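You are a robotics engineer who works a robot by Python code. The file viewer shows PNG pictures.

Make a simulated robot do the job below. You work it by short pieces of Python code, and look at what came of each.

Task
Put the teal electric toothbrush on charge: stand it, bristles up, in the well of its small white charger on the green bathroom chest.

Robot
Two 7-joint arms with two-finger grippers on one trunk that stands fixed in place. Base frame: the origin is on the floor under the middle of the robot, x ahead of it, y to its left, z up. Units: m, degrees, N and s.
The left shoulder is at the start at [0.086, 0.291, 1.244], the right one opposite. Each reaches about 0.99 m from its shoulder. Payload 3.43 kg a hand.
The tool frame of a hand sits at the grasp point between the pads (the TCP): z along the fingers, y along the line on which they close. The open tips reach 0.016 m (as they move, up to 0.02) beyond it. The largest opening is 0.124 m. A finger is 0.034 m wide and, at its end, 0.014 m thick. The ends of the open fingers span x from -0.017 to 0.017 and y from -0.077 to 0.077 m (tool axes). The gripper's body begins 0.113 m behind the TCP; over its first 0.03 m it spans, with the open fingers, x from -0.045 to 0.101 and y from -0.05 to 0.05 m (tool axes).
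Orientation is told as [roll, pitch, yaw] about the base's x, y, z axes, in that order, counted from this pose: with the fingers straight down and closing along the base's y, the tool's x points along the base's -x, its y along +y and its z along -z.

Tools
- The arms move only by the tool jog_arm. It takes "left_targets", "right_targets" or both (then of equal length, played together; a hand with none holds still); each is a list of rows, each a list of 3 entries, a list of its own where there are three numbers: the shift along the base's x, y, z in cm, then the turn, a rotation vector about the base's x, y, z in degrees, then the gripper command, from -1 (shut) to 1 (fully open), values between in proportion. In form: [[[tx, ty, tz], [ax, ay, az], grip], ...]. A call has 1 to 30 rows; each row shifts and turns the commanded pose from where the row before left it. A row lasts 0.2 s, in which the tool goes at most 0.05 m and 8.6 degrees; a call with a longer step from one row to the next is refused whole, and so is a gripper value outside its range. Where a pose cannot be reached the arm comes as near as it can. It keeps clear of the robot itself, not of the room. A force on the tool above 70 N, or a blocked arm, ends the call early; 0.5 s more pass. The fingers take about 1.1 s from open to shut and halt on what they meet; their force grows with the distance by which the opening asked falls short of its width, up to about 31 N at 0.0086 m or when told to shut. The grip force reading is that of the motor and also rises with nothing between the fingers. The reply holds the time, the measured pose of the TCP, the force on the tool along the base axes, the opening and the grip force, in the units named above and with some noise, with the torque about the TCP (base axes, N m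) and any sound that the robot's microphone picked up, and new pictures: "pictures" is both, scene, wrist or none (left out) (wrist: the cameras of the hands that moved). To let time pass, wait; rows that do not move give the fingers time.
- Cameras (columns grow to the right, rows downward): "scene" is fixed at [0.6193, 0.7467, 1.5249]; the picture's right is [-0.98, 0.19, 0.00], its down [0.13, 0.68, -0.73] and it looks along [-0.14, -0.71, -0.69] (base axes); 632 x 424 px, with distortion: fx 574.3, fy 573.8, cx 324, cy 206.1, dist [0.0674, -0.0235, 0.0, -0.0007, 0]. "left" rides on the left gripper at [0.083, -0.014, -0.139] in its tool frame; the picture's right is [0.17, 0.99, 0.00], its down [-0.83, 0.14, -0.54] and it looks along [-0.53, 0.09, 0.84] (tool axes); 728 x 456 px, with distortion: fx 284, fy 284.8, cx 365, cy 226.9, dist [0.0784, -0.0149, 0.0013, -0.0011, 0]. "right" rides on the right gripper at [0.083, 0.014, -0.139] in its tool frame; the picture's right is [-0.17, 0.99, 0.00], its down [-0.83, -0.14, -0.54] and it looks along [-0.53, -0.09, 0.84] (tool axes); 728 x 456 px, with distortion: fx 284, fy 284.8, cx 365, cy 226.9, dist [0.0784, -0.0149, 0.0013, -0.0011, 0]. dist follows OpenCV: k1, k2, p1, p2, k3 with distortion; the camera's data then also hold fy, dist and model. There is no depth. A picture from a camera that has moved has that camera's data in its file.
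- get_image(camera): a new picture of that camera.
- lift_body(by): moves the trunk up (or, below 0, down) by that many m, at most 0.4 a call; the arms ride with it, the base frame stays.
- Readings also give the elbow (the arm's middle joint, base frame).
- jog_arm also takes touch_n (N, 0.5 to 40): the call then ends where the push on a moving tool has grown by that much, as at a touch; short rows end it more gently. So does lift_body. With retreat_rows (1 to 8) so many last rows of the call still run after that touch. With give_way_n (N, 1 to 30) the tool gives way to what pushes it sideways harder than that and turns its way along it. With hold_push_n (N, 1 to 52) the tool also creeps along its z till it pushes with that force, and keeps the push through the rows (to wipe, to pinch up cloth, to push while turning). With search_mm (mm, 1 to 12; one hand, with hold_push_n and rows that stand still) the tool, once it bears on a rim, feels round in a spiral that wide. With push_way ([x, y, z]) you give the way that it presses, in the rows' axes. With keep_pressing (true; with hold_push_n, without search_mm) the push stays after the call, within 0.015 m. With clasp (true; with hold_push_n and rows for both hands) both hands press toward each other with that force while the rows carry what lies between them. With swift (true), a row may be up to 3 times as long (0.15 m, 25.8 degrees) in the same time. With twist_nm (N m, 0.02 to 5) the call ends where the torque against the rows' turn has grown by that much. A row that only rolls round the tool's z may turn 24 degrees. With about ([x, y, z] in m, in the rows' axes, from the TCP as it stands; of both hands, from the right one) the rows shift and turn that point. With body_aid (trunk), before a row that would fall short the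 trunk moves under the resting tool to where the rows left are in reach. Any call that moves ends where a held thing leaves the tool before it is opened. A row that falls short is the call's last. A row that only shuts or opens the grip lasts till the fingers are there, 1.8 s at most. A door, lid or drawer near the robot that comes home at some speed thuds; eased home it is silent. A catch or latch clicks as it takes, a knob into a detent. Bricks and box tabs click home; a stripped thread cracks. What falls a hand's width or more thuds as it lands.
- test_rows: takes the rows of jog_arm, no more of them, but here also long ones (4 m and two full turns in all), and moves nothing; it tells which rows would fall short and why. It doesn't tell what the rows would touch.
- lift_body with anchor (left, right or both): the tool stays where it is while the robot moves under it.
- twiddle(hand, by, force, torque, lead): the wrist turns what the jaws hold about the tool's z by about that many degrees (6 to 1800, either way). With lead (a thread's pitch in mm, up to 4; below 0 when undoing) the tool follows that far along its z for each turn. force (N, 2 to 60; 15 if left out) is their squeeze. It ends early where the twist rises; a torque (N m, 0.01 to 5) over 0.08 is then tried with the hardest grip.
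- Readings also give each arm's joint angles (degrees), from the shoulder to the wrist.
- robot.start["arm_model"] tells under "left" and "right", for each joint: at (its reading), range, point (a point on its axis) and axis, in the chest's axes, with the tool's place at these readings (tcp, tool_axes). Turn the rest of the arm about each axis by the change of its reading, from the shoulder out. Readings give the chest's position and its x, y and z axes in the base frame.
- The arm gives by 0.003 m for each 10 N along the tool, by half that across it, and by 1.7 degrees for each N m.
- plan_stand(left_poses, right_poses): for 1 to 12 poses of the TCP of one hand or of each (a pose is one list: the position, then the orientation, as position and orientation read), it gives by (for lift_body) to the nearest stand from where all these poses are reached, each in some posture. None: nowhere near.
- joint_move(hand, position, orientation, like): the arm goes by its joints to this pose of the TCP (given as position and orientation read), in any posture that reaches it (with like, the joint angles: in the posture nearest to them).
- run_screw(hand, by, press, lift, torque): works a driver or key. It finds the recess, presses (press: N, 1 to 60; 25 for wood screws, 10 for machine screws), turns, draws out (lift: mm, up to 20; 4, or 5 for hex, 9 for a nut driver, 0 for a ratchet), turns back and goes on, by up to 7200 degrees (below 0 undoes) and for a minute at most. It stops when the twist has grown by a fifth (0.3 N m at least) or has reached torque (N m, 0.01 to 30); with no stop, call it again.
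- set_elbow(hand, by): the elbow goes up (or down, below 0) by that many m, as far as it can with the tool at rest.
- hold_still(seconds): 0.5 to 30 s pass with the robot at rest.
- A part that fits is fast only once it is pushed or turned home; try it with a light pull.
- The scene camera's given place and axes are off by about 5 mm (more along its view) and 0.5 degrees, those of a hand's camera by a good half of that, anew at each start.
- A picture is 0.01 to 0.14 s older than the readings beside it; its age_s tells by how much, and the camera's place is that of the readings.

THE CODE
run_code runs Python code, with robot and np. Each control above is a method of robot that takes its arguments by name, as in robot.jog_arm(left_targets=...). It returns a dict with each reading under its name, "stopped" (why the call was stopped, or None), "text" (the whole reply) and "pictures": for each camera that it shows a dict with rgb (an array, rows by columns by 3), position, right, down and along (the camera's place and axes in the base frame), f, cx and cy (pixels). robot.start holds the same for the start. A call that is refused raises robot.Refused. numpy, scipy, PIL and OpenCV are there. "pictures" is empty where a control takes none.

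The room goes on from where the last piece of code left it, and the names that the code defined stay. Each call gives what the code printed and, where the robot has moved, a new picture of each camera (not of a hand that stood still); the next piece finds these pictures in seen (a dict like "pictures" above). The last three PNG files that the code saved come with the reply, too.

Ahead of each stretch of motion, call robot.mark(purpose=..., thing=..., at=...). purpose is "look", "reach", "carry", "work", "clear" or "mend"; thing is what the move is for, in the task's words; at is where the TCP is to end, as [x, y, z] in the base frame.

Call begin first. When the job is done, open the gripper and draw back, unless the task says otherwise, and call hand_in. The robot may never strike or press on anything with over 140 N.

Request:
begin()

```text
The code runs in /workdir/runs/start0.
time_s: 0.0
left_position: [0.3971, 0.4868, 1.0592]
left_orientation: [0.0, 0.0, 0.0]
left_contact_force: [-0.5, 0.7, -0.1]
left_wrist_torque: [-0.01, -0.01, -0.01]
left_finger_gap: 0.1238
left_grasp_force: 0.0
left_joint angles: [18.3, 116.1, 20.9, 128.0, -78.8, 23.9, 138.1]
left_elbow: [0.1534, 0.6311, 1.4128]
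right_position: [0.4314, 0.0404, 1.1488]
right_orientation: [0.1, 0.0, 0.0]
right_contact_force: [-0.8, -0.8, -0.1]
right_wrist_torque: [0.0, 0.01, -0.02]
right_finger_gap: 0.1241
right_grasp_force: 0.0
right_joint angles: [156.2, -2.1, -89.7, 97.4, -83.6, 34.8, -168.4]
right_elbow: [0.3991, -0.243, 1.4674]
trunk travel left (down, up): [-0.4, 0.191]
chest position: [0.0695, -0.0001, 1.2539]
chest axes: [[0.8586, 0.0, -0.5127], [0.0, 1.0, 0.0], [0.5127, 0.0, 0.8586]]
at 0 s; pictures: scene, right, left
```

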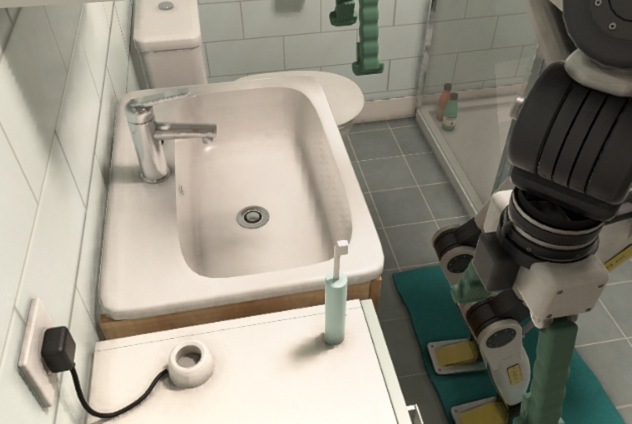

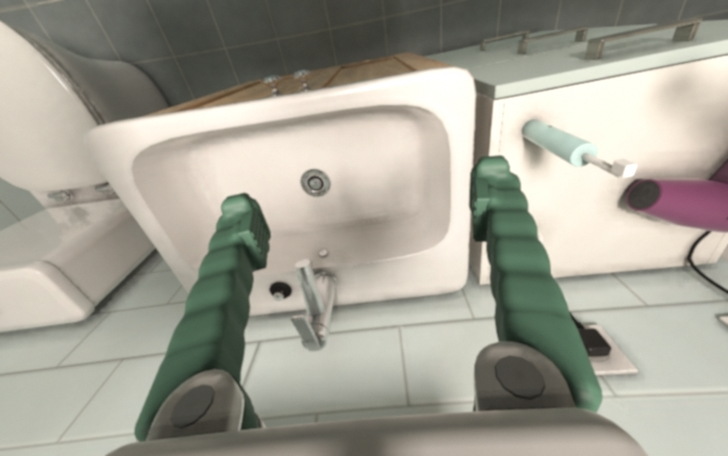

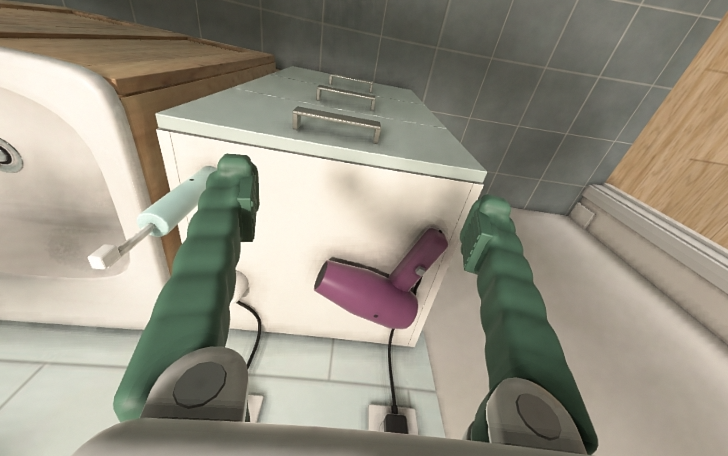

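```python
import cv2, json
from PIL import Image
S=robot.start
print({k:v for k,v in S.items() if k not in('pictures','text')})
P0=S['pictures']
for k,p in P0.items():
    print(k,{a:(b if a!='rgb' else b.shape) for a,b in p.items()})
def crop(p,box,s,name):
    im=Image.fromarray(p['rgb']).crop(box); im=im.resize((im.width*s,im.height*s),Image.BICUBIC); im.save(name)
crop(P0['scene'],(140,220,400,424),4,'a.png')
crop(P0['right'],(480,80,728,260),5,'b.png')
crop(P0['left'],(60,130,300,350),5,'c.png')
```

```text
{'stopped': None, 'time_s': 0.0, 'left_position': [0.3971, 0.4868, 1.0592], 'left_orientation': [0.0, 0.0, 0.0], 'left_contact_force': [-0.5, 0.7, -0.1], 'left_wrist_torque': [-0.01, -0.01, -0.01], 'left_finger_gap': 0.1238, 'left_grasp_force': 0.0, 'left_joint angles': [18.3, 116.1, 20.9, 128.0, -78.8, 23.9, 138.1], 'left_elbow': [0.1534, 0.6311, 1.4128], 'right_position': [0.4314, 0.0404, 1.1488], 'right_orientation': [0.1, 0.0, 0.0], 'right_contact_force': [-0.8, -0.8, -0.1], 'right_wrist_torque': [0.0, 0.01, -0.02], 'right_finger_gap': 0.1241, 'right_grasp_force': 0.0, 'right_joint angles': [156.2, -2.1, -89.7, 97.4, -83.6, 34.8, -168.4], 'right_elbow': [0.3991, -0.243, 1.4674], 'trunk travel left (down, up)': [-0.4, 0.191], 'chest position': [0.0695, -0.0001, 1.2539], 'chest axes': [[0.8586, 0.0, -0.5127], [0.0, 1.0, 0.0], [0.5127, 0.0, 0.8586]], 'arm_model': {'left': {'at': [18.32, 116.08, 20.88, 128.01, -78.8, 23.94, 138.07], 'range': [[-66.0, 170.0], [-23.0, 147.0], [-147.0, 147.0], [2.0, 144.0], [-84.0, 84.0], [-115.0, 115.0], [-172.0, 172.0]], 'point': [[0.02, 0.2161, 0.0], [0.02, 0.291, 0.0], [0.004, 0.3947, 0.0482], [-0.0079, 0.6316, 0.1798], [0.1979, 0.4652, 0.261], [0.2563, 0.487, 0.2104], [0.2845, 0.487, 0.1632]], 'axis': [[0.0, -1.0, 0.0], [0.9493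, 0.0, 0.3143], [0.1382, -0.8982, -0.4174], [0.6021, 0.4108, -0.6846], [-0.3753, -0.6112, -0.6968], [-0.5743, 0.7434, -0.3428], [-0.5127, -0.0002, 0.8586]], 'slides': [False, False, False, False, False, False, False], 'tcp': [0.3819, 0.487, 0.0], 'tool_axes': [[-0.8586, -0.0007, -0.5127], [-0.0007, 1.0, -0.0002], [0.5127, 0.0002, -0.8586]]}, 'right': {'at': [156.16, -2.08, -89.7, 97.43, -83.65, 34.76, -168.41], 'range': [[-66.0, 170.0], [-23.0, 147.0], [-147.0, 147.0], [2.0, 144.0], [-84.0, 84.0], [-115.0, 115.0], [-172.0, 172.0]], 'point': [[0.02, -0.216, 0.0], [0.02, -0.291, 0.0], [0.0666, -0.2868, 0.1055], [0.1748, -0.2449, 0.3507], [0.1679, 0.0316, 0.3387], [0.2402, 0.0407, 0.3051], [0.2685, 0.0407, 0.2579]], 'axis': [[0.0, -1.0, 0.0], [0.9147, 0.0, -0.4042], [0.4039, 0.0363, 0.9141], [-0.9146, -0.0053, 0.4044], [0.398, 0.1653, 0.9024], [-0.1724, 0.9796, -0.1034], [0.5133, -0.0003, -0.8582]], 'slides': [False, False, False, False, False, False, False], 'tcp': [0.366, 0.0407, 0.0949], 'tool_axes': [[-0.8582, 0.0, -0.5133], [0.0001, 1.0, -0.0003], [0.5133, -0.0003, -0.8582]]}}}
scene {'position': array([0.6193, 0.7467, 1.5249]), 'right': array([-0.9808,  0.1948,  0.    ]), 'down': array([ 0.1341,  0.675 , -0.7256]), 'along': array([-0.1414, -0.7117, -0.6881]), 'f': 574.3, 'cx': 324.0, 'cy': 206.1, 'fy': 573.8, 'dist': array([ 0.0674, -0.0235,  0.    , -0.0007,  0.    ]), 'model': 'radial', 'age_s': 0.048, 'rgb': (424, 632, 3)}
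right {'position': array([0.35  , 0.054 , 1.2881]), 'right': array([ 1.651e-01,  9.863e-01, -5.000e-04]), 'down': array([ 0.8301, -0.1387,  0.5401]), 'along': array([ 0.5327, -0.0895, -0.8415]), 'f': 284.0, 'cx': 365.0, 'cy': 226.9, 'fy': 284.8, 'dist': array([ 0.0784, -0.0149,  0.0013, -0.0011,  0.    ]), 'model': 'radial', 'age_s': 0.041, 'rgb': (456, 728, 3)}
left {'position': array([0.3135, 0.4733, 1.1983]), 'right': array([-1.669e-01,  9.860e-01,  7.000e-04]), 'down': array([0.8305, 0.1401, 0.5392]), 'along': array([ 0.5315,  0.0906, -0.8422]), 'f': 284.0, 'cx': 365.0, 'cy': 226.9, 'fy': 284.8, 'dist': array([ 0.0784, -0.0149,  0.0013, -0.0011,  0.    ]), 'model': 'radial', 'age_s': 0.047, 'rgb': (456, 728, 3)}
at 0 s; pictures: a.png, b.png, c.png
```

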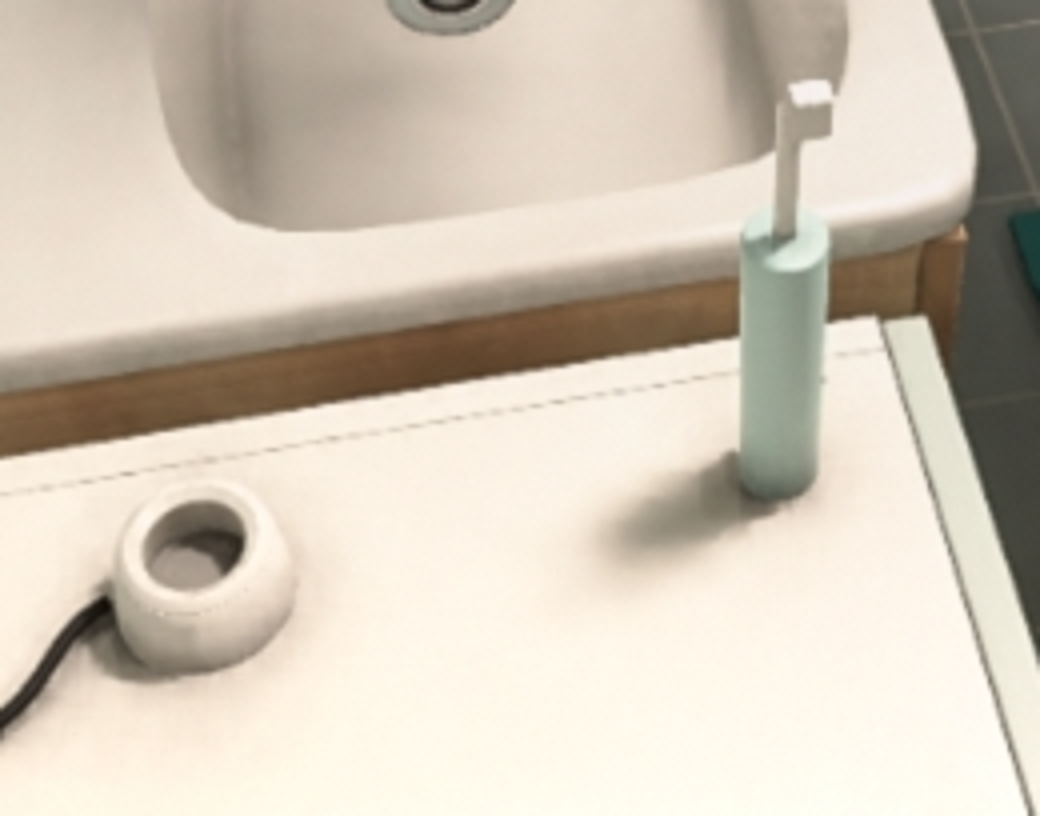

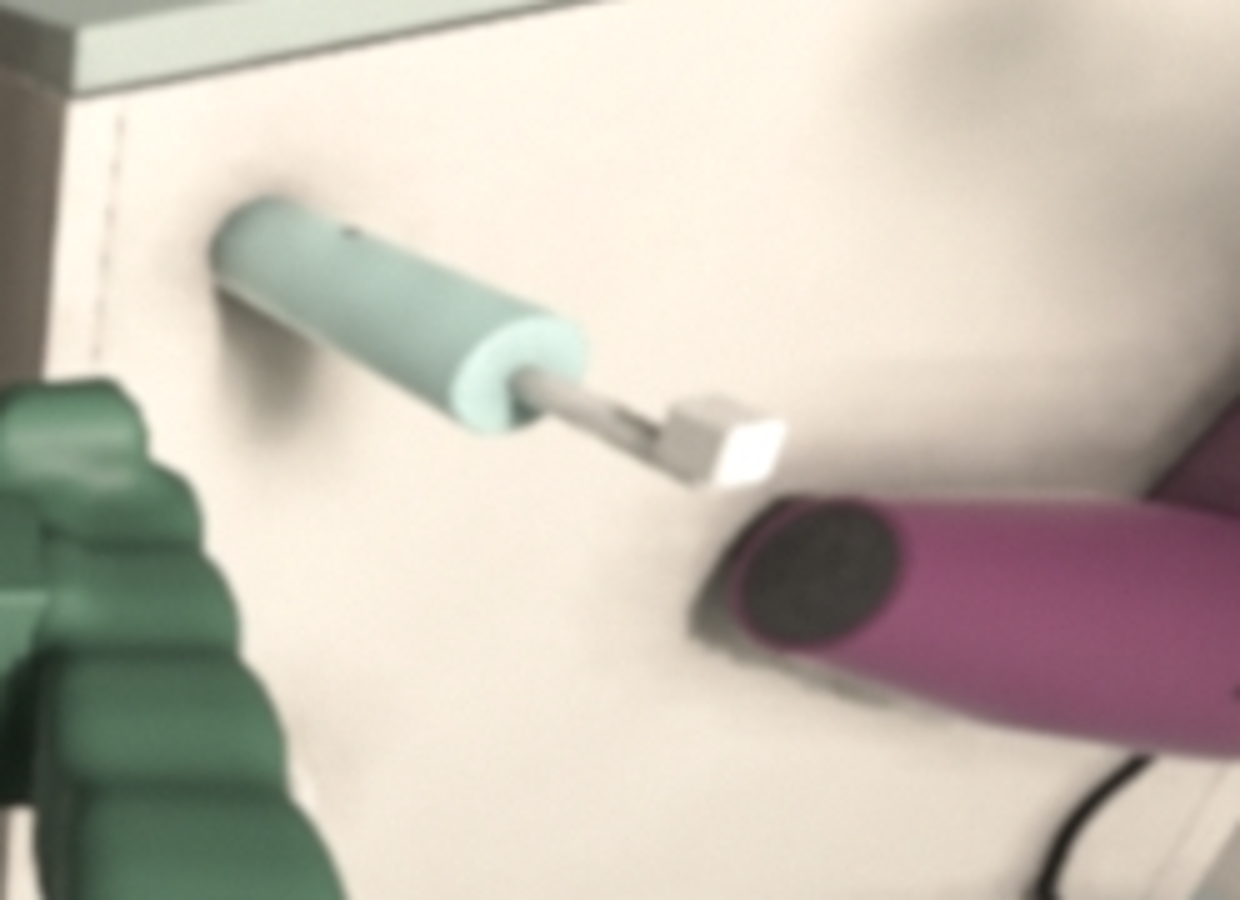

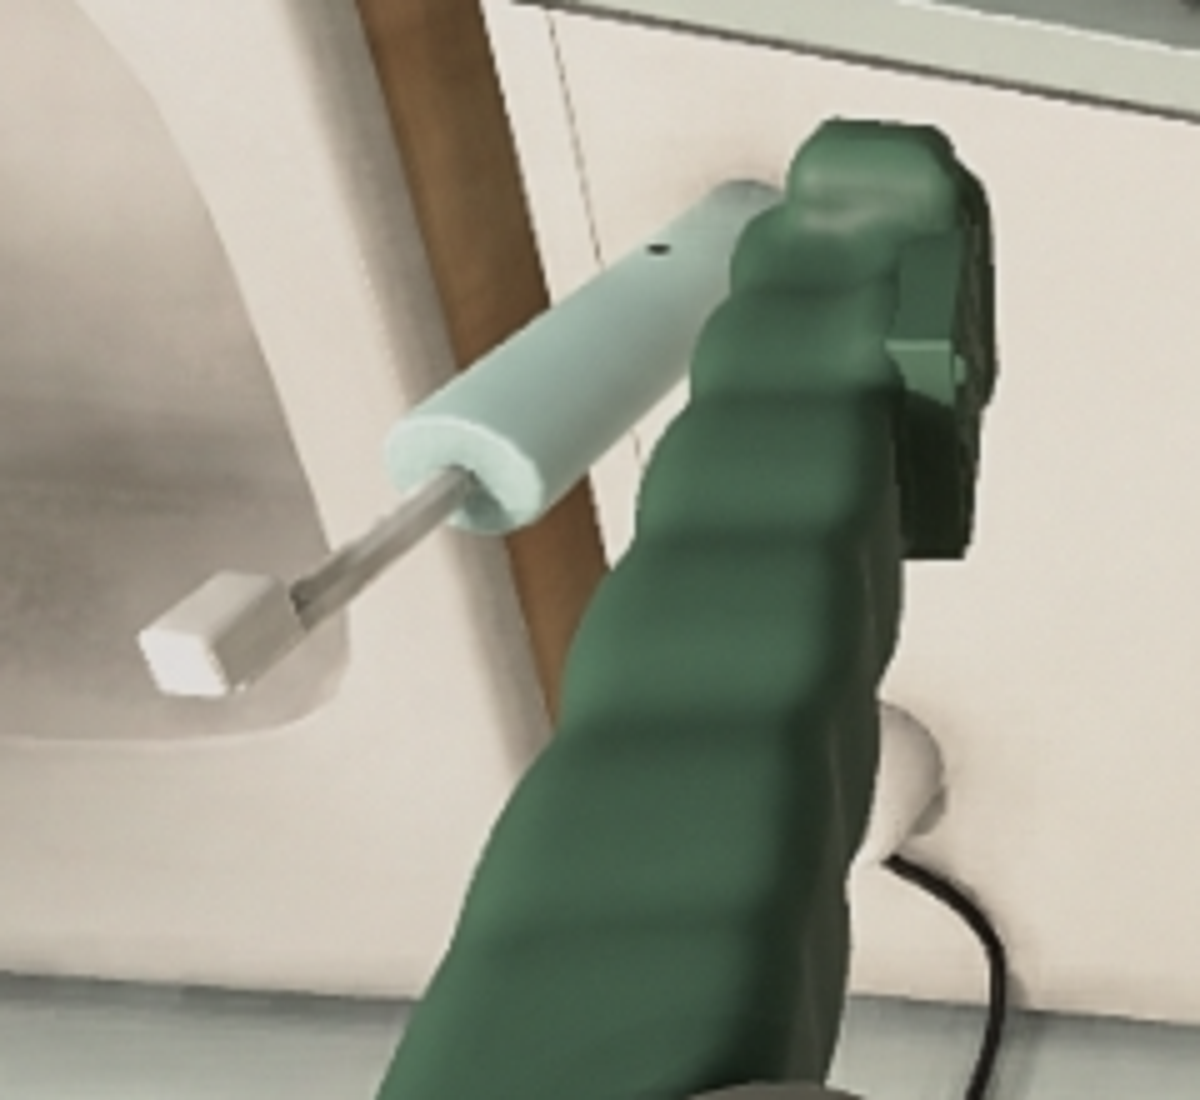

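```python
def Kd(p): return np.array([[p['f'],0,p['cx']],[0,p['fy'],p['cy']],[0,0,1.]]), np.array(p['dist'],float)
def Rm(p): return np.array([p['right'],p['down'],p['along']],float)
def ray(p,u,v):
    K,d=Kd(p); x=cv2.undistortPoints(np.array([[[u,v]]],float),K,d)[0,0]
    r=Rm(p).T@np.array([x[0],x[1],1]); return np.array(p['position'],float), r/np.linalg.norm(r)
def proj(p,X):
    K,d=Kd(p); X=np.atleast_2d(X).astype(float); c=(X-p['position'])@Rm(p).T
    return cv2.projectPoints(c,np.zeros(3),np.zeros(3),K,d)[0][:,0]
def tri(obs):
    A=np.zeros((3,3));b=np.zeros(3);rs=[ray(*o) for o in obs]
    for o,r in rs:
        M=np.eye(3)-np.outer(r,r);A+=M;b+=M@o
    X=np.linalg.solve(A,b)
    return X.round(4),[round(1000*np.linalg.norm(np.cross(X-o,r)),1) for o,r in rs]
def onz(p,u,v,z):
    o,r=ray(p,u,v); return (o+r*(z-o[2])/r[2]).round(4)
sc,ri,le=P0['scene'],P0['right'],P0['left']
a=lambda x,y:(sc,140+x/4-.5,220+y/4-.5)
b=lambda x,y:(ri,480+x/5-.5,80+y/5-.5)
c=lambda x,y:(le,60+x/5-.5,130+y/5-.5)
print('handle top',tri([a(785,238),b(520,375),c(465,475)]))
print('head top',tri([a(811,93),b(750,453),c(183,662)]))
print('dot',tri([a(823,380),b(350,233),c(657,247)]))
print('corner',tri([a(878,318),b(72,98),c(512,3)]))
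print('base',tri([a(778,472),b(262,245)]))
for z in (.80,.82,.84,.86,.88):
    print(z,onz(*a(778,472),z),onz(*b(262,245),z),onz(*a(196,545),z+.03),onz(*a(205,612),z))
```

```text
handle top (array([0.5088, 0.2879, 0.9465]), [np.float64(4.0), np.float64(2.5), np.float64(3.1)])
head top (array([0.502 , 0.2873, 1.0129]), [np.float64(3.6), np.float64(2.4), np.float64(2.9)])
dot (array([0.494 , 0.2882, 0.867 ]), [np.float64(4.2), np.float64(2.6), np.float64(4.1)])
corner (array([0.4577, 0.2314, 0.8147]), [np.float64(6.0), np.float64(2.1), np.float64(4.3)])
base (array([0.5114, 0.2908, 0.8209]), [np.float64(2.7), np.float64(2.7)])
0.8 [0.5107 0.2761 0.8   ] [0.516  0.3023 0.8   ] [0.7167 0.2844 0.83  ] [0.7184 0.292  0.8   ]
0.82 [0.5137 0.289  0.82  ] [0.5092 0.2921 0.82  ] [0.7139 0.2977 0.85  ] [0.7157 0.3045 0.82  ]
0.84 [0.5167 0.302  0.84  ] [0.5024 0.282  0.84  ] [0.7111 0.311  0.87  ] [0.7129 0.3171 0.84  ]
0.86 [0.5197 0.315  0.86  ] [0.4956 0.2718 0.86  ] [0.7083 0.3243 0.89  ] [0.7102 0.3296 0.86  ]
0.88 [0.5227 0.328  0.88  ] [0.4888 0.2616 0.88  ] [0.7055 0.3376 0.91  ] [0.7075 0.3421 0.88  ]
at 0 s; pictures: none, as the robot has not moved
```

```python
from scipy.spatial.transform import Rotation as Ro
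print('wall edge',onz(sc,95,345,.817),onz(sc,86,420,.817),onz(le,330,337,.817),onz(le,410,346,.817))
print('plug',tri([(sc,60,345),(ri,597,341)]))
print('dryer nozzle',tri([(ri,644,195),(le,320,277)]))
def ori(p,y): return Ro.from_euler('xyz',[0,p,y],degrees=True)
p0=np.array(S['left_position'])
for pit,yaw in((-30,0),(-30,-20),(-30,-35),(-45,-20),(0,0)):
    R=ori(pit,yaw); 
    pts=[p0,np.array([.44,.31,1.0]),np.array([.51,.289,.915]),np.array([.51,.289,.975]),np.array([.715,.30,.975]),np.array([.715,.30,.92])]
    rows=[[list((pts[i+1]-pts[i])*100),list(R.as_rotvec(degrees=True)) if i==0 else [0,0,0],1] for i in range(5)]
    r=robot.test_rows(left_targets=rows); print(pit,yaw,r['text'])
```

```text
wall edge [0.8463 0.2313 0.817 ] [0.8468 0.343  0.817 ] [0.8336 0.4878 0.817 ] [0.8344 0.6592 0.817 ]
plug (array([0.823 , 0.3519, 0.9861]), [np.float64(5.8), np.float64(5.8)])
dryer nozzle (array([0.6333, 0.4552, 0.8596]), [np.float64(1.1), np.float64(1.1)])
-30 0 left hand would fall short: row 1, 2, 3, 4 (row 1: joint 4 at its end (1 is at the shoulder); short by 0.102 m and 16.0 degrees; another posture of the arm reaches the last pose; with body_aid the robot looks for a place from which the rows are in reach)
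-30 -20 left hand would fall short: row 1, 2 (row 1: joint 4 at its end (1 is at the shoulder); short by 0.089 m and 16.0 degrees; another posture of the arm reaches the last pose; with body_aid the robot looks for a place from which the rows are in reach)
-30 -35 left hand would fall short: row 1 (row 1: joint 4 at its end (1 is at the shoulder); short by 0.069 m and 16.0 degrees; another posture of the arm reaches the last pose; with body_aid the robot looks for a place from which the rows are in reach)
-45 -20 left hand would fall short: row 1, 2, 3 (row 1: joint 4 at its end (1 is at the shoulder); short by 0.118 m and 30.0 degrees; another posture of the arm reaches the last pose; with body_aid the robot looks for a place from which the rows are in reach)
0 0 left hand would fall short: row 4, 5 (row 4: joint 2, 5 at its end (1 is at the shoulder); short by 0.082 m and 0.0 degrees; another posture of the arm reaches the last pose; with body_aid the robot looks for a place from which the rows are in reach)
at 0 s; pictures: scene
```

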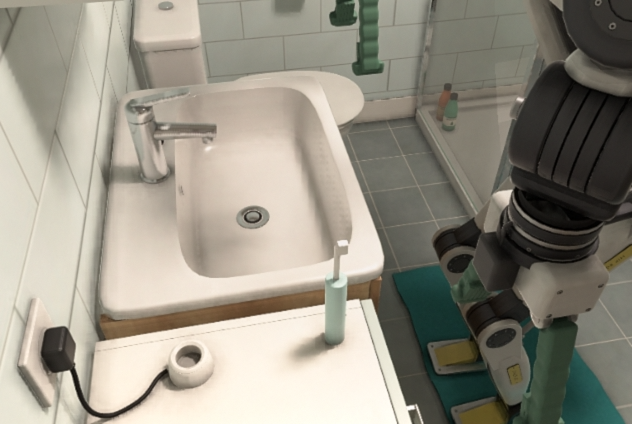

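```python
def mkrows(pts,Rs,g=1):
    return [[[float(x) for x in (pts[i+1]-pts[i])*100],[float(x) for x in (Rs[i+1]*Rs[i].inv()).as_rotvec(degrees=True)],g] for i in range(len(pts)-1)]
I=Ro.identity()
for pit,yaw,yaw2 in((-30,-45,-15),(-30,-55,-20),(-25,-45,-15),(-25,-40,-10),(-20,-35,-10),(-35,-55,-20),(-30,-60,-30)):
    R=ori(pit,yaw); R2=ori(pit,yaw2)
    g=np.array([.51,.289,.915]); d=R.apply([0,0,-1.]); h=np.array([np.cos(np.radians(yaw)),np.sin(np.radians(yaw)),0])
    pre=g-0.075*h+[0,0,.06]
    pts=[p0,pre,g,g+[0,0,.06],np.array([.715,.30,.975]),np.array([.715,.30,.92]),np.array([.63,.32,1.02])]
    r=robot.test_rows(left_targets=mkrows(pts,[I,R,R,R,R2,R2,R2])); print(pit,yaw,yaw2,pre.round(3),r['text'])
```

```text
-30 -45 -15 [0.457 0.342 0.975] every row is in reach
-30 -55 -20 [0.467 0.35  0.975] every row is in reach
-25 -45 -15 [0.457 0.342 0.975] every row is in reach
-25 -40 -10 [0.453 0.337 0.975] every row is in reach
-20 -35 -10 [0.449 0.332 0.975] every row is in reach
-35 -55 -20 [0.467 0.35  0.975] every row is in reach
-30 -60 -30 [0.473 0.354 0.975] every row is in reach
at 0 s; pictures: scene
```

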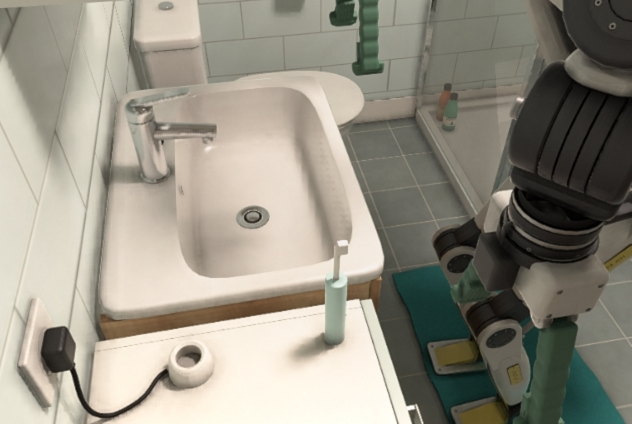

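```python
def pose(r,h='left'): return np.array(r[h+'_position']), Ro.from_euler('xyz',r[h+'_orientation'],degrees=True)
def ease(n):
    t=np.linspace(0,1,n+1); return 0.5*(t)+0.5*(1-np.cos(np.pi*t))/2
def line(pa,Ra,pb,Rb,n,g0,g1=None):
    s=ease(n); rv=(Rb*Ra.inv()).as_rotvec()
    rows=mkrows([pa+(pb-pa)*x for x in s],[Ro.from_rotvec(rv*x)*Ra for x in s])
    for i,r in enumerate(rows): r[2]=float(g0 if g1 is None else g0+(g1-g0)*(i+1)/n)
    return rows
def show(r): print({k:v for k,v in r.items() if k.startswith('left') or k in('stopped','time_s','sound')})
RG=ori(-30,-45); pre=np.array([.457,.342,.975])
rows=line(p0,I,pre,RG,10,1)
t=robot.test_rows(left_targets=rows); print(t['text'])
if 'every row' in t['text']:
    robot.mark(purpose='reach',thing='teal electric toothbrush',at=[.51,.289,.915])
    r=robot.jog_arm(left_targets=rows,pictures='both'); print(r['text'])
```

```text
every row is in reach
time_s: 2.4
left_position: [0.4551, 0.3442, 0.9735]
left_orientation: [-0.1, -30.1, -44.9]
left_contact_force: [-0.1, 0.1, 0.1]
left_wrist_torque: [0.03, 0.01, 0.01]
left_finger_gap: 0.1238
left_grasp_force: 0.0
left_joint angles: [4.4, 106.2, 17.5, 138.9, -43.1, -3.1, 100.1]
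left_elbow: [0.161, 0.6592, 1.3363]
right_position: [0.4315, 0.0403, 1.1488]
right_orientation: [0.1, -0.1, 0.0]
right_contact_force: [0.5, -0.9, 0.2]
right_wrist_torque: [0.08, 0.0, 0.01]
right_finger_gap: 0.1241
right_grasp_force: 0.0
right_joint angles: [156.0, -2.1, -89.8, 97.5, -83.6, 34.7, -168.3]
right_elbow: [0.3991, -0.243, 1.4674]
left joints allow a turn about the tool's z of: [270.0, -70.0]
trunk travel left (down, up): [-0.4, 0.191]
chest position: [0.069, -0.0002, 1.255]
chest axes: [[0.859, 0.0, -0.512], [0.0, 1.0, 0.0], [0.512, 0.0, 0.859]]
at 2 s; pictures: scene, left
```

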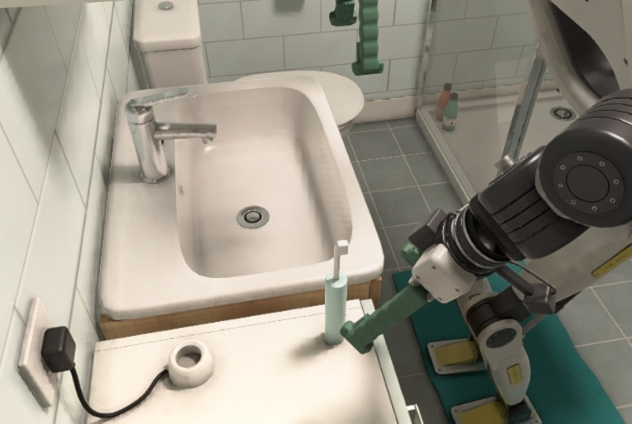

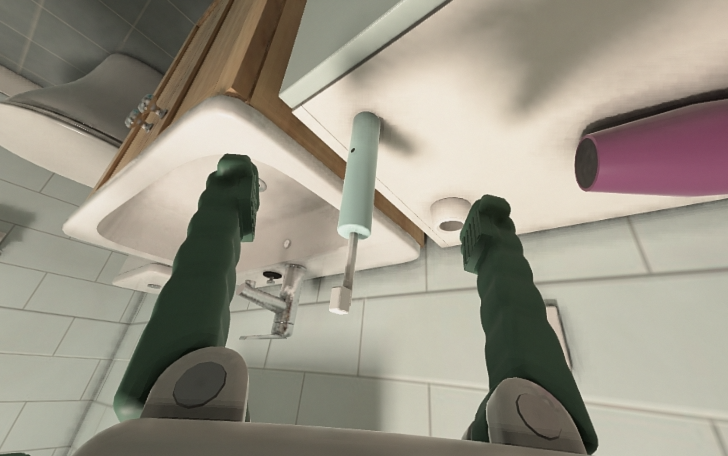

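```python
P1=dict(seen); l1=P1['left']; print({k:v for k,v in l1.items() if k!='rgb'})
crop(l1,(310,100,410,325),5,'a.png')
crop(l1,(415,180,495,250),12,'b.png')
crop(P1['scene'],(155,328,230,398),12,'c.png')
```

```text
{'position': array([0.3444, 0.4356, 1.0537]), 'right': array([ 0.5945,  0.7998, -0.0832]), 'down': array([ 0.4156, -0.217 ,  0.8834]), 'along': array([ 0.6884, -0.5598, -0.4614]), 'f': 284.0, 'cx': 365.0, 'cy': 226.9, 'fy': 284.8, 'dist': array([ 0.0784, -0.0149,  0.0013, -0.0011,  0.    ]), 'model': 'radial', 'age_s': 0.037}
at 2 s; pictures: a.png, b.png, c.png
```

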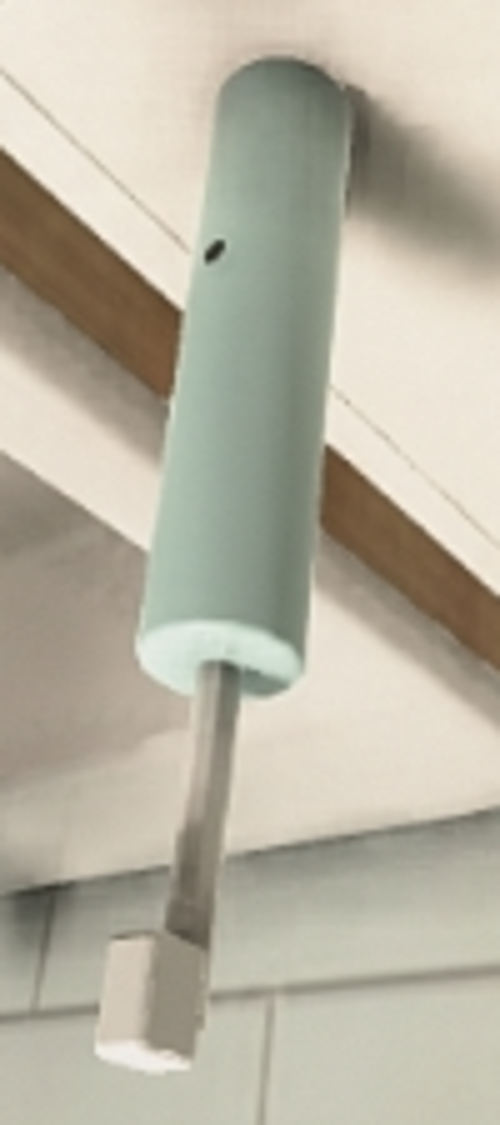

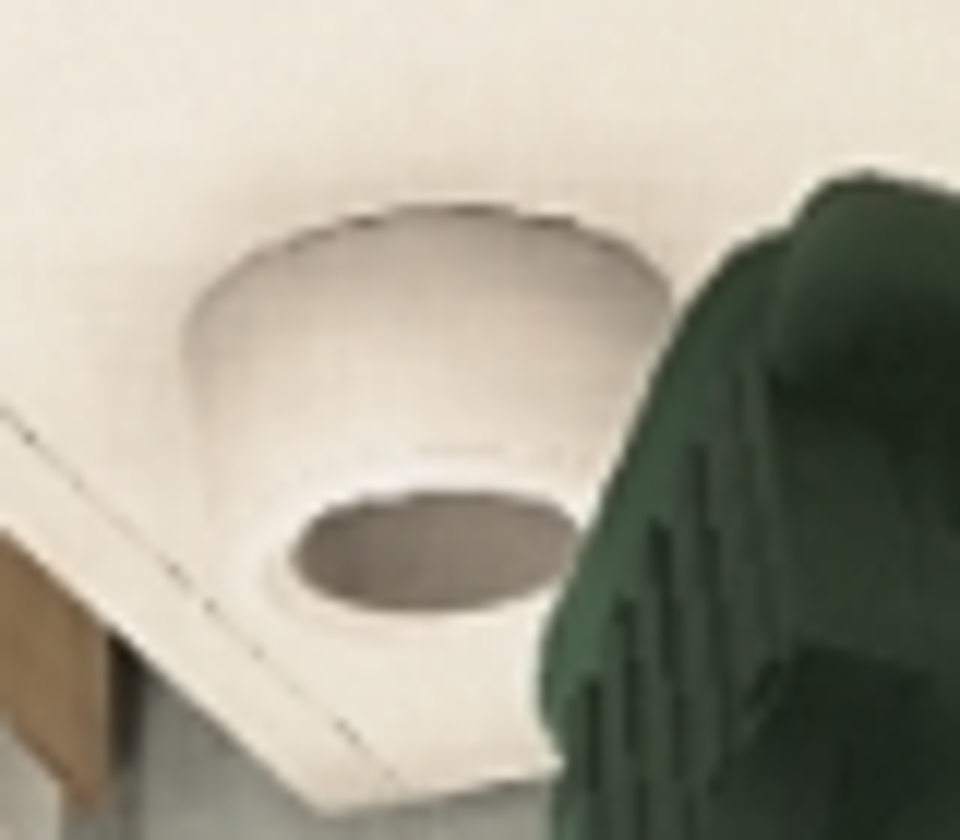

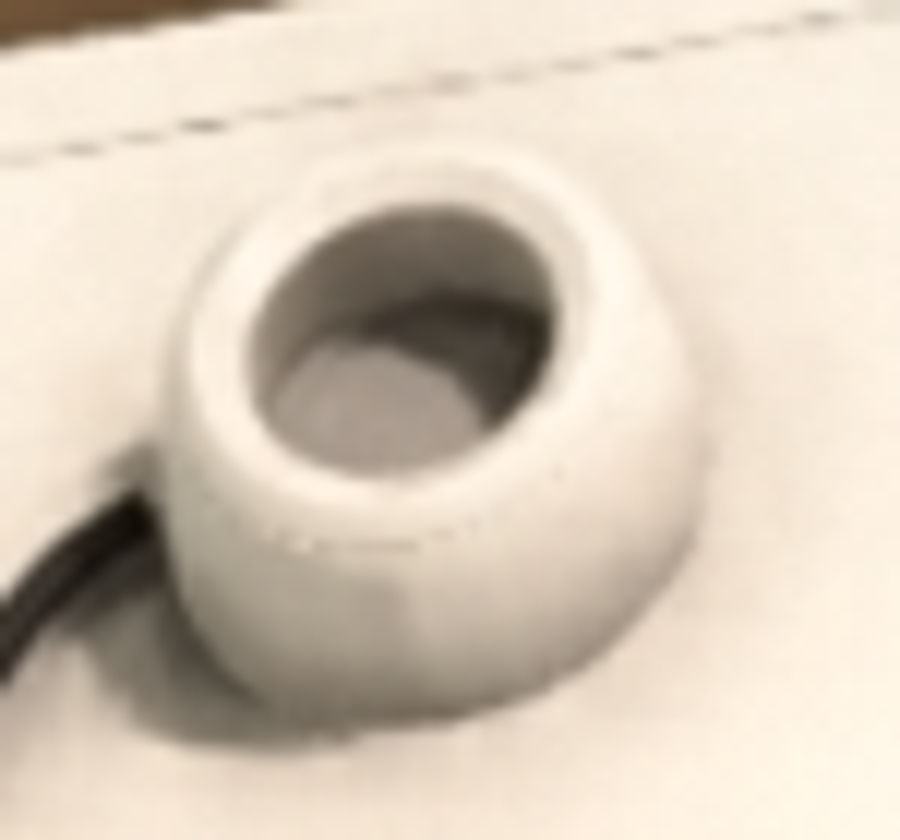

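```python
from scipy.optimize import least_squares
d=lambda x,y:(l1,310+x/5-.5,100+y/5-.5)
e=lambda x,y:(l1,415+x/12-.5,180+y/12-.5)
f=lambda x,y:(sc,155+x/12-.5,328+y/12-.5)
OBS={'htop':[a(785,238),b(520,375),c(465,475),d(220,659)],
'head':[a(811,93),b(750,453),c(183,662),d(145,1057)],
'dot':[a(823,380),b(350,233),c(657,247),d(215,251)],
'corner':[a(878,318),b(72,98),c(512,3)],
'base':[a(778,472),b(262,245),d(283,103)],
'well':[e(440,551),f(404,343)],
'corner2':[e(320,815),(sc,95.5,342)]}
for k,o in OBS.items(): print(k,tri(o))
def camid(p): return 0 if p is sc else 1 if p is ri else 2
def adj(p,x):
    q=dict(p); R=Rm(p); q['position']=p['position']+R.T@x[:3]; R2=Ro.from_rotvec(x[3:]).as_matrix()@R
    q['right'],q['down'],q['along']=R2; return q
sig=np.array([[.004,.004,.007]+[np.radians(.4)]*3,[.002]*3+[np.radians(.25)]*3,[.002]*3+[np.radians(.25)]*3])
def bundle(OBS):
    ks=list(OBS)
    def res(x):
        C=x[:18].reshape(3,6); X=x[18:].reshape(-1,3); o=[(C/sig).ravel()]
        for i,k in enumerate(ks):
            for p,u,v in OBS[k]: o.append((proj(adj(p,C[camid(p)]),X[i])[0]-[u,v])/0.6)
        o.append((X[ks.index('htop')][:2]-X[ks.index('base')][:2])/.0003)
        o.append([(X[ks.index('corner')][2]-X[ks.index('base')][2])/.0005])
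        return np.concatenate(o)
    x0=np.r_[np.zeros(18),np.concatenate([tri(OBS[k])[0] for k in ks])]
    s=least_squares(res,x0,x_scale=.001); print('cost',s.cost, (s.x[:18].reshape(3,6)/sig).round(1))
    return s.x[:18].reshape(3,6),dict(zip(ks,s.x[18:].reshape(-1,3).round(4)))
C,X=bundle(OBS); print(X)
L=adj(l1,C[2]); SC=adj(sc,C[0])
print('handle dia',np.linalg.norm(onz(L,*d(137,648)[1:],X['htop'][2])-onz(L,*d(305,672)[1:],X['htop'][2])))
print('well dia',np.linalg.norm(onz(SC,*f(250,372)[1:],X['well'][2])-onz(SC,*f(558,314)[1:],X['well'][2])))
```

```text
htop (array([0.5091, 0.2882, 0.9456]), [np.float64(4.2), np.float64(2.6), np.float64(2.9), np.float64(1.6)])
head (array([0.5024, 0.2878, 1.0128]), [np.float64(3.6), np.float64(2.2), np.float64(3.2), np.float64(1.4)])
dot (array([0.4941, 0.2886, 0.8659]), [np.float64(4.5), np.float64(2.7), np.float64(3.9), np.float64(1.9)])
corner (array([0.4577, 0.2314, 0.8147]), [np.float64(6.0), np.float64(2.1), np.float64(4.3)])
base (array([0.5101, 0.2908, 0.8169]), [np.float64(4.7), np.float64(2.6), np.float64(4.1)])
well (array([0.7148, 0.2977, 0.8449]), [np.float64(2.5), np.float64(2.5)])
corner2 (array([0.8469, 0.2265, 0.8139]), [np.float64(2.0), np.float64(2.0)])
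cost 25.58234367473732 [[ 0.4 -0.3  0.8  0.6 -0.8 -0.1]
 [ 0.3  0.1 -0.4 -0.2  0.7  0.6]
 [-0.7  1.1  1.3 -0.4  0.5  0.8]]
{'htop': array([0.5069, 0.2892, 0.9477]), 'head': array([0.5005, 0.2891, 1.0139]), 'dot': array([0.4922, 0.2887, 0.8685]), 'corner': array([0.4565, 0.233 , 0.8167]), 'base': array([0.507 , 0.2894, 0.817 ]), 'well': array([0.7073, 0.2991, 0.8482]), 'corner2': array([0.8373, 0.2288, 0.8171])}
handle dia 0.02870888364252429
well dia 0.03320240955111542
at 2 s; pictures: none, as the robot has not moved
```

```python
pa,Ra=pose(r)
G=np.array([.5075,.2892,.915])
rows=line(pa,Ra,G,RG,6,1,-0.05)
t=robot.test_rows(left_targets=rows); print(t['text'])
if 'every row' in t['text']:
    robot.mark(purpose='reach',thing='teal electric toothbrush',at=G.tolist())
    r=robot.jog_arm(left_targets=rows,pictures='wrist'); show(r)
    l2=r['pictures']['left']; Image.fromarray(l2['rgb']).save('a.png')
    pb,Rb=pose(r); err=Rb.inv().apply(G-pb); print('err',err)
    if r['stopped'] is None and abs(err[1])<.003:
        r=robot.jog_arm(left_targets=[[[0,0,0],[0,0,0],-1]],pictures='none'); show(r)
```

```text
every row is in reach
{'stopped': None, 'time_s': 4.0, 'left_position': [0.5105, 0.2882, 0.9175], 'left_orientation': [0.1, -30.0, -45.2], 'left_contact_force': [0.6, -0.7, 0.0], 'left_wrist_torque': [-0.02, 0.03, 0.0], 'left_finger_gap': 0.0585, 'left_grasp_force': 0.1, 'left_joint angles': [-21.9, 124.9, 27.2, 131.0, -24.9, -11.8, 104.4], 'left_elbow': [0.2896, 0.5974, 1.3618], "left joints allow a turn about the tool's z of": [280.0, -70.0]}
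err [-0.0036952  -0.00142539 -0.00075084]
{'stopped': None, 'time_s': 5.0, 'left_position': [0.5104, 0.2882, 0.9174], 'left_orientation': [0.1, -30.0, -45.2], 'left_contact_force': [0.5, -0.4, 0.2], 'left_mean force': [0.17, 0.24, 0.14], 'left_wrist_torque': [-0.03, -0.01, 0.02], 'left_finger_gap': 0.0285, 'left_grasp_force': 30.8, 'left_joint angles': [-22.0, 124.9, 27.2, 130.9, -24.9, -11.9, 104.3], 'left_elbow': [0.2896, 0.5974, 1.3618], "left joints allow a turn about the tool's z of": [280.0, -70.0]}
at 5 s; pictures: scene, left, a.png
```

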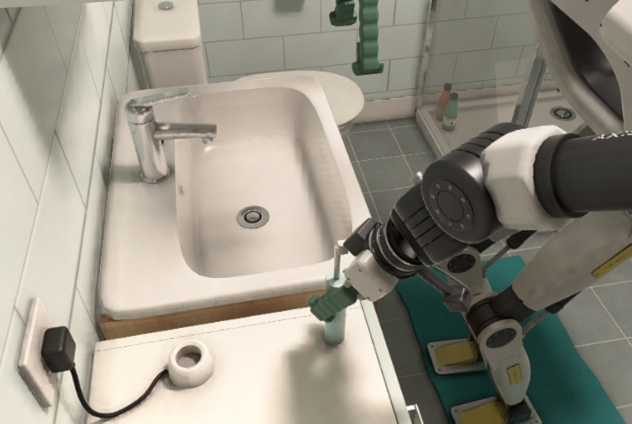

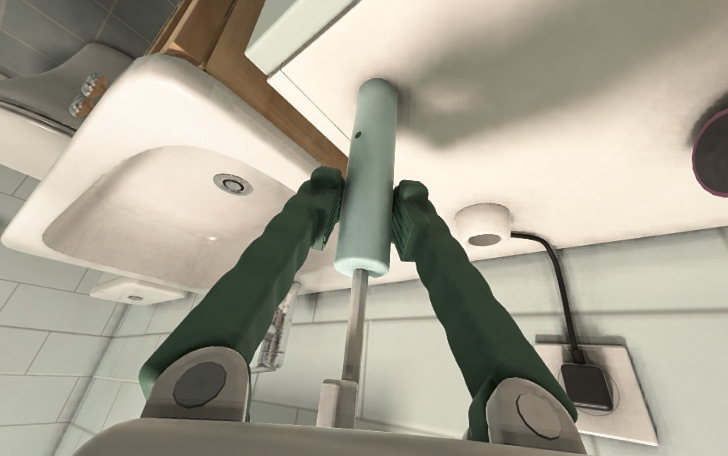

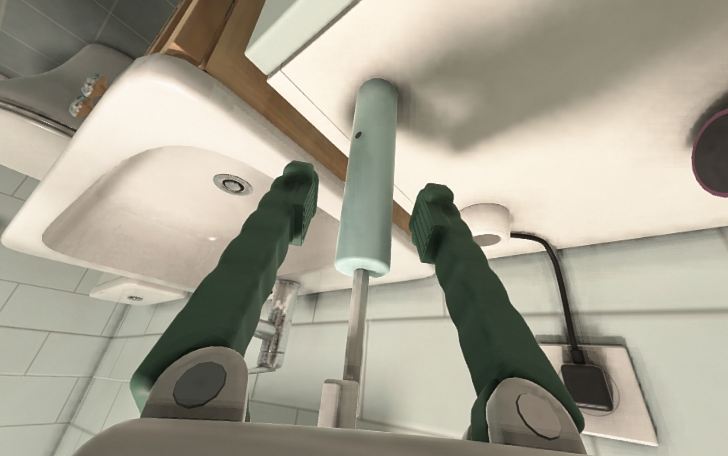

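```python
P2=dict(seen); l3=P2['left']; rG=r
crop(l3,(320,65,420,290),5,'a.png')
crop(l3,(445,192,525,262),12,'b.png')
crop(P2['scene'],(290,220,400,360),7,'c.png')
```

```text
at 5 s; pictures: a.png, b.png, c.png
```

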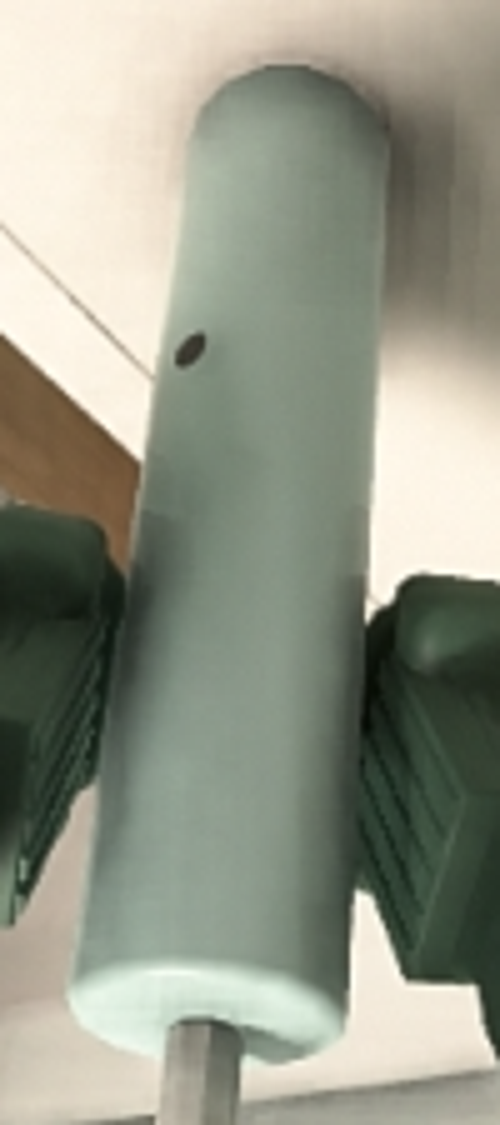

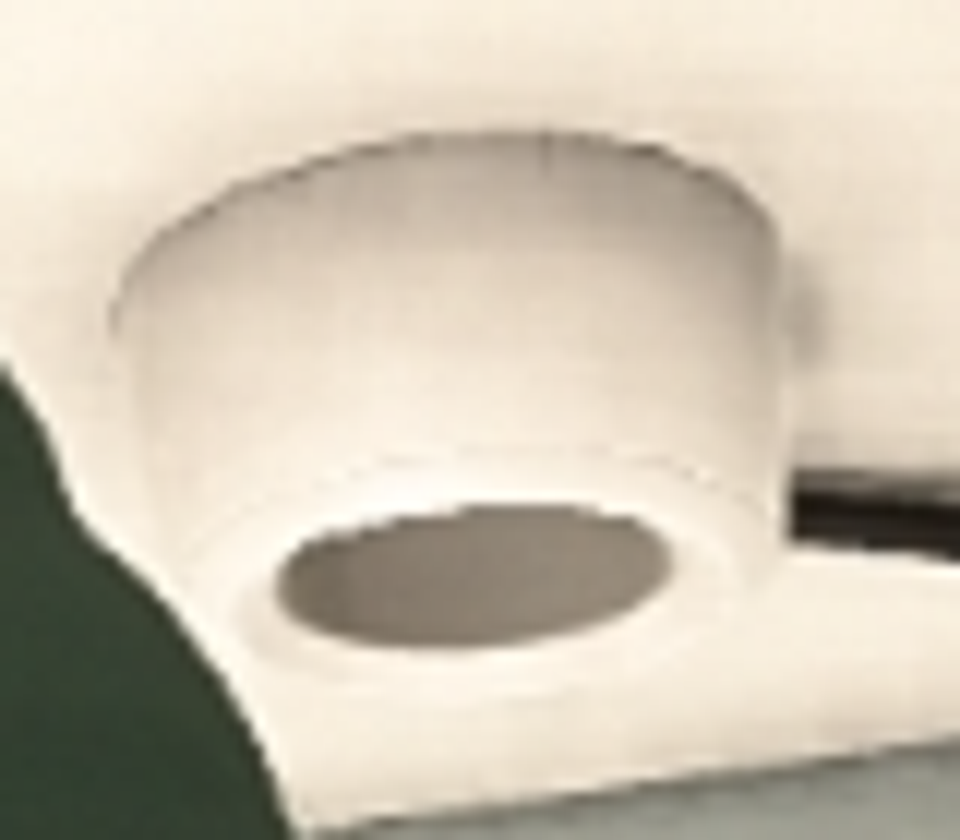

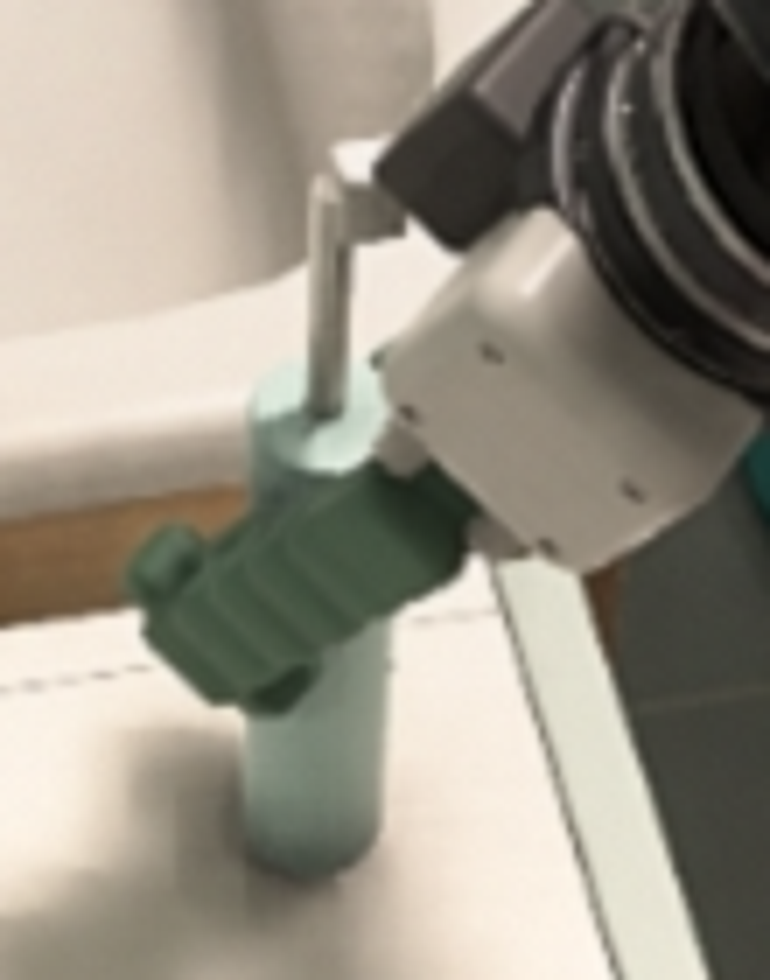

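```python
g=lambda x,y:(l3,320+x/5-.5,65+y/5-.5)
h=lambda x,y:(l3,445+x/12-.5,192+y/12-.5)
OBS['htop'].append(g(207,1012)); OBS['dot'].append(g(190,349)); OBS['base'].append(g(289,143)); OBS['well'].append(h(475,577))
OBS['corner']+= [(l1,292,110),(l3,267.5,77.5)]
C,X=bundle(OBS); print(X)
for k in OBS: print(k,[ (proj(adj(p,C[camid(p)]),X[k])[0]-[u,v]).round(1).tolist() for p,u,v in OBS[k]])
pG,RGm=pose(rG)
off=RGm.inv().apply(X['base']-pG); print('base in hand',X['base']-pG, off)
print('well',tri([o for o in OBS['well']]), tri([OBS['well'][0],OBS['well'][2]]))
```

```text
cost 30.009075818685503 [[ 0.3 -0.1  0.8  0.3 -1.1 -0.3]
 [ 0.2  0.  -0.5 -0.3  0.8  0.6]
 [-0.7  1.2  1.4 -0.4  1.1  0.2]]
{'htop': array([0.5063, 0.2887, 0.948 ]), 'head': array([0.5   , 0.2885, 1.0141]), 'dot': array([0.4918, 0.2883, 0.8691]), 'corner': array([0.4554, 0.2319, 0.8176]), 'base': array([0.5064, 0.2889, 0.8178]), 'well': array([0.7068, 0.2978, 0.8486]), 'corner2': array([0.8365, 0.2273, 0.8176])}
htop [[0.1, -0.0], [0.3, 0.1], [0.8, -0.1], [-0.3, 0.3], [0.0, 0.1]]
head [[-0.3, 0.2], [0.2, 0.2], [0.2, 0.5], [-0.9, -0.4]]
dot [[-0.1, -0.7], [-0.1, -0.1], [1.2, 0.8], [-0.5, 0.3], [-0.2, -0.2]]
corner [[0.1, 0.9], [0.9, 0.6], [-2.3, -0.9], [0.7, 0.1], [0.4, -0.2]]
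base [[0.2, -0.3], [-1.7, -0.9], [0.3, 0.5], [0.1, 0.1]]
well [[-0.2, 0.1], [-0.0, -0.0], [0.2, -0.1]]
corner2 [[0.0, -0.0], [0.0, -0.1]]
base in hand [-0.004   0.0007 -0.0996] [-0.05267108 -0.00249269 -0.08459429]
well (array([0.7147, 0.2985, 0.8449]), [np.float64(1.8), np.float64(3.2), np.float64(1.5)]) (array([0.7116, 0.3008, 0.8455]), [np.float64(0.3), np.float64(0.3)])
at 5 s; pictures: none, as the robot has not moved
```

```python
off=np.array([-0.0527,-0.0005,-0.0846])
W=np.array([.7090,.2995,.848])
RP=ori(-30,-15)
cmd=np.array([.457,.342,.975])+(G-pa); Rcmd=RG*Ra.inv()*RG
H=W+[0,0,.012]-RP.apply(off); print(H)
n=14; s=ease(n)
B=[cmd,cmd+[0,0,.085],H+[-.03,0,.04],H]
pts=[(1-u)**3*B[0]+3*u*(1-u)**2*B[1]+3*u*u*(1-u)*B[2]+u**3*B[3] for u in s]
fr=np.clip([(p[0]-cmd[0])/(H[0]-cmd[0]) for p in pts],0,1)
rv=(RP*Rcmd.inv()).as_rotvec()
rows=mkrows(pts,[Ro.from_rotvec(rv*x)*Rcmd for x in fr],-1)
print(np.round(pts,3))
t=robot.test_rows(left_targets=rows); print(t['text'])
if 'every row' in t['text']:
    robot.mark(purpose='carry',thing='teal electric toothbrush',at=[float(H[0]),float(H[1]),.93])
    r=robot.jog_arm(left_targets=rows,pictures='none'); show(r); cmd=H.copy(); Rcmd=RP
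```

```text
[0.71235516 0.29911863 0.95961575]
[[0.509 0.287 0.916]
 [0.51  0.287 0.927]
 [0.514 0.287 0.939]
 [0.522 0.288 0.951]
 [0.534 0.289 0.963]
 [0.552 0.29  0.973]
 [0.574 0.291 0.981]
 [0.6   0.293 0.985]
 [0.626 0.295 0.986]
 [0.65  0.296 0.985]
 [0.671 0.297 0.981]
 [0.688 0.298 0.976]
 [0.7   0.299 0.97 ]
 [0.708 0.299 0.964]
 [0.712 0.299 0.96 ]]
every row is in reach
{'stopped': None, 'time_s': 8.3, 'left_position': [0.7127, 0.2991, 0.9589], 'left_orientation': [-0.2, -30.0, -14.9], 'left_contact_force': [-1.1, -0.6, -1.7], 'left_wrist_torque': [0.03, 0.0, -0.01], 'left_finger_gap': 0.0285, 'left_grasp_force': 30.7, 'left_joint angles': [-36.1, 139.5, 51.7, 99.8, -42.5, -6.8, 132.8], 'left_elbow': [0.3753, 0.5224, 1.3504], "left joints allow a turn about the tool's z of": [310.0, -40.0]}
at 8 s; pictures: scene, left
```

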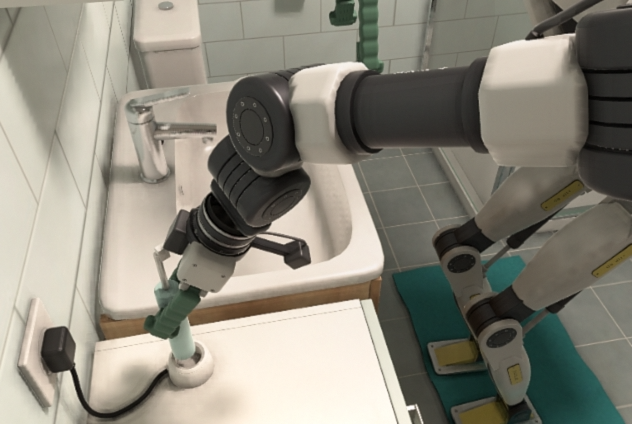

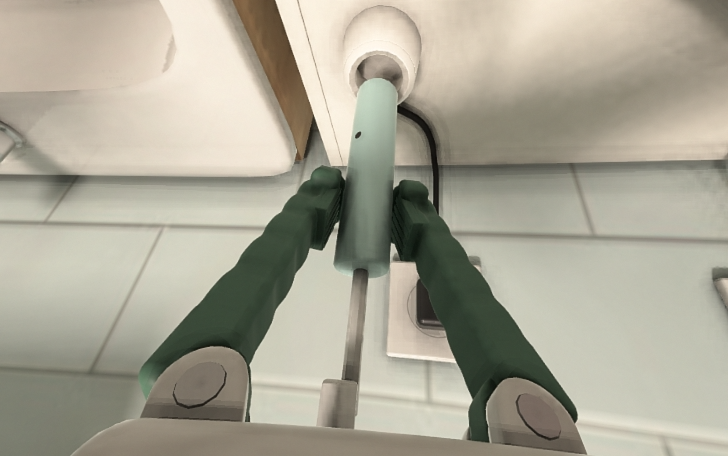

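```python
P3=dict(seen); l4=P3['left']; rH=r
crop(l4,(335,0,430,125),9,'a.png')
crop(P3['scene'],(155,328,230,398),12,'b.png')
```

```text
at 8 s; pictures: a.png, b.png
```

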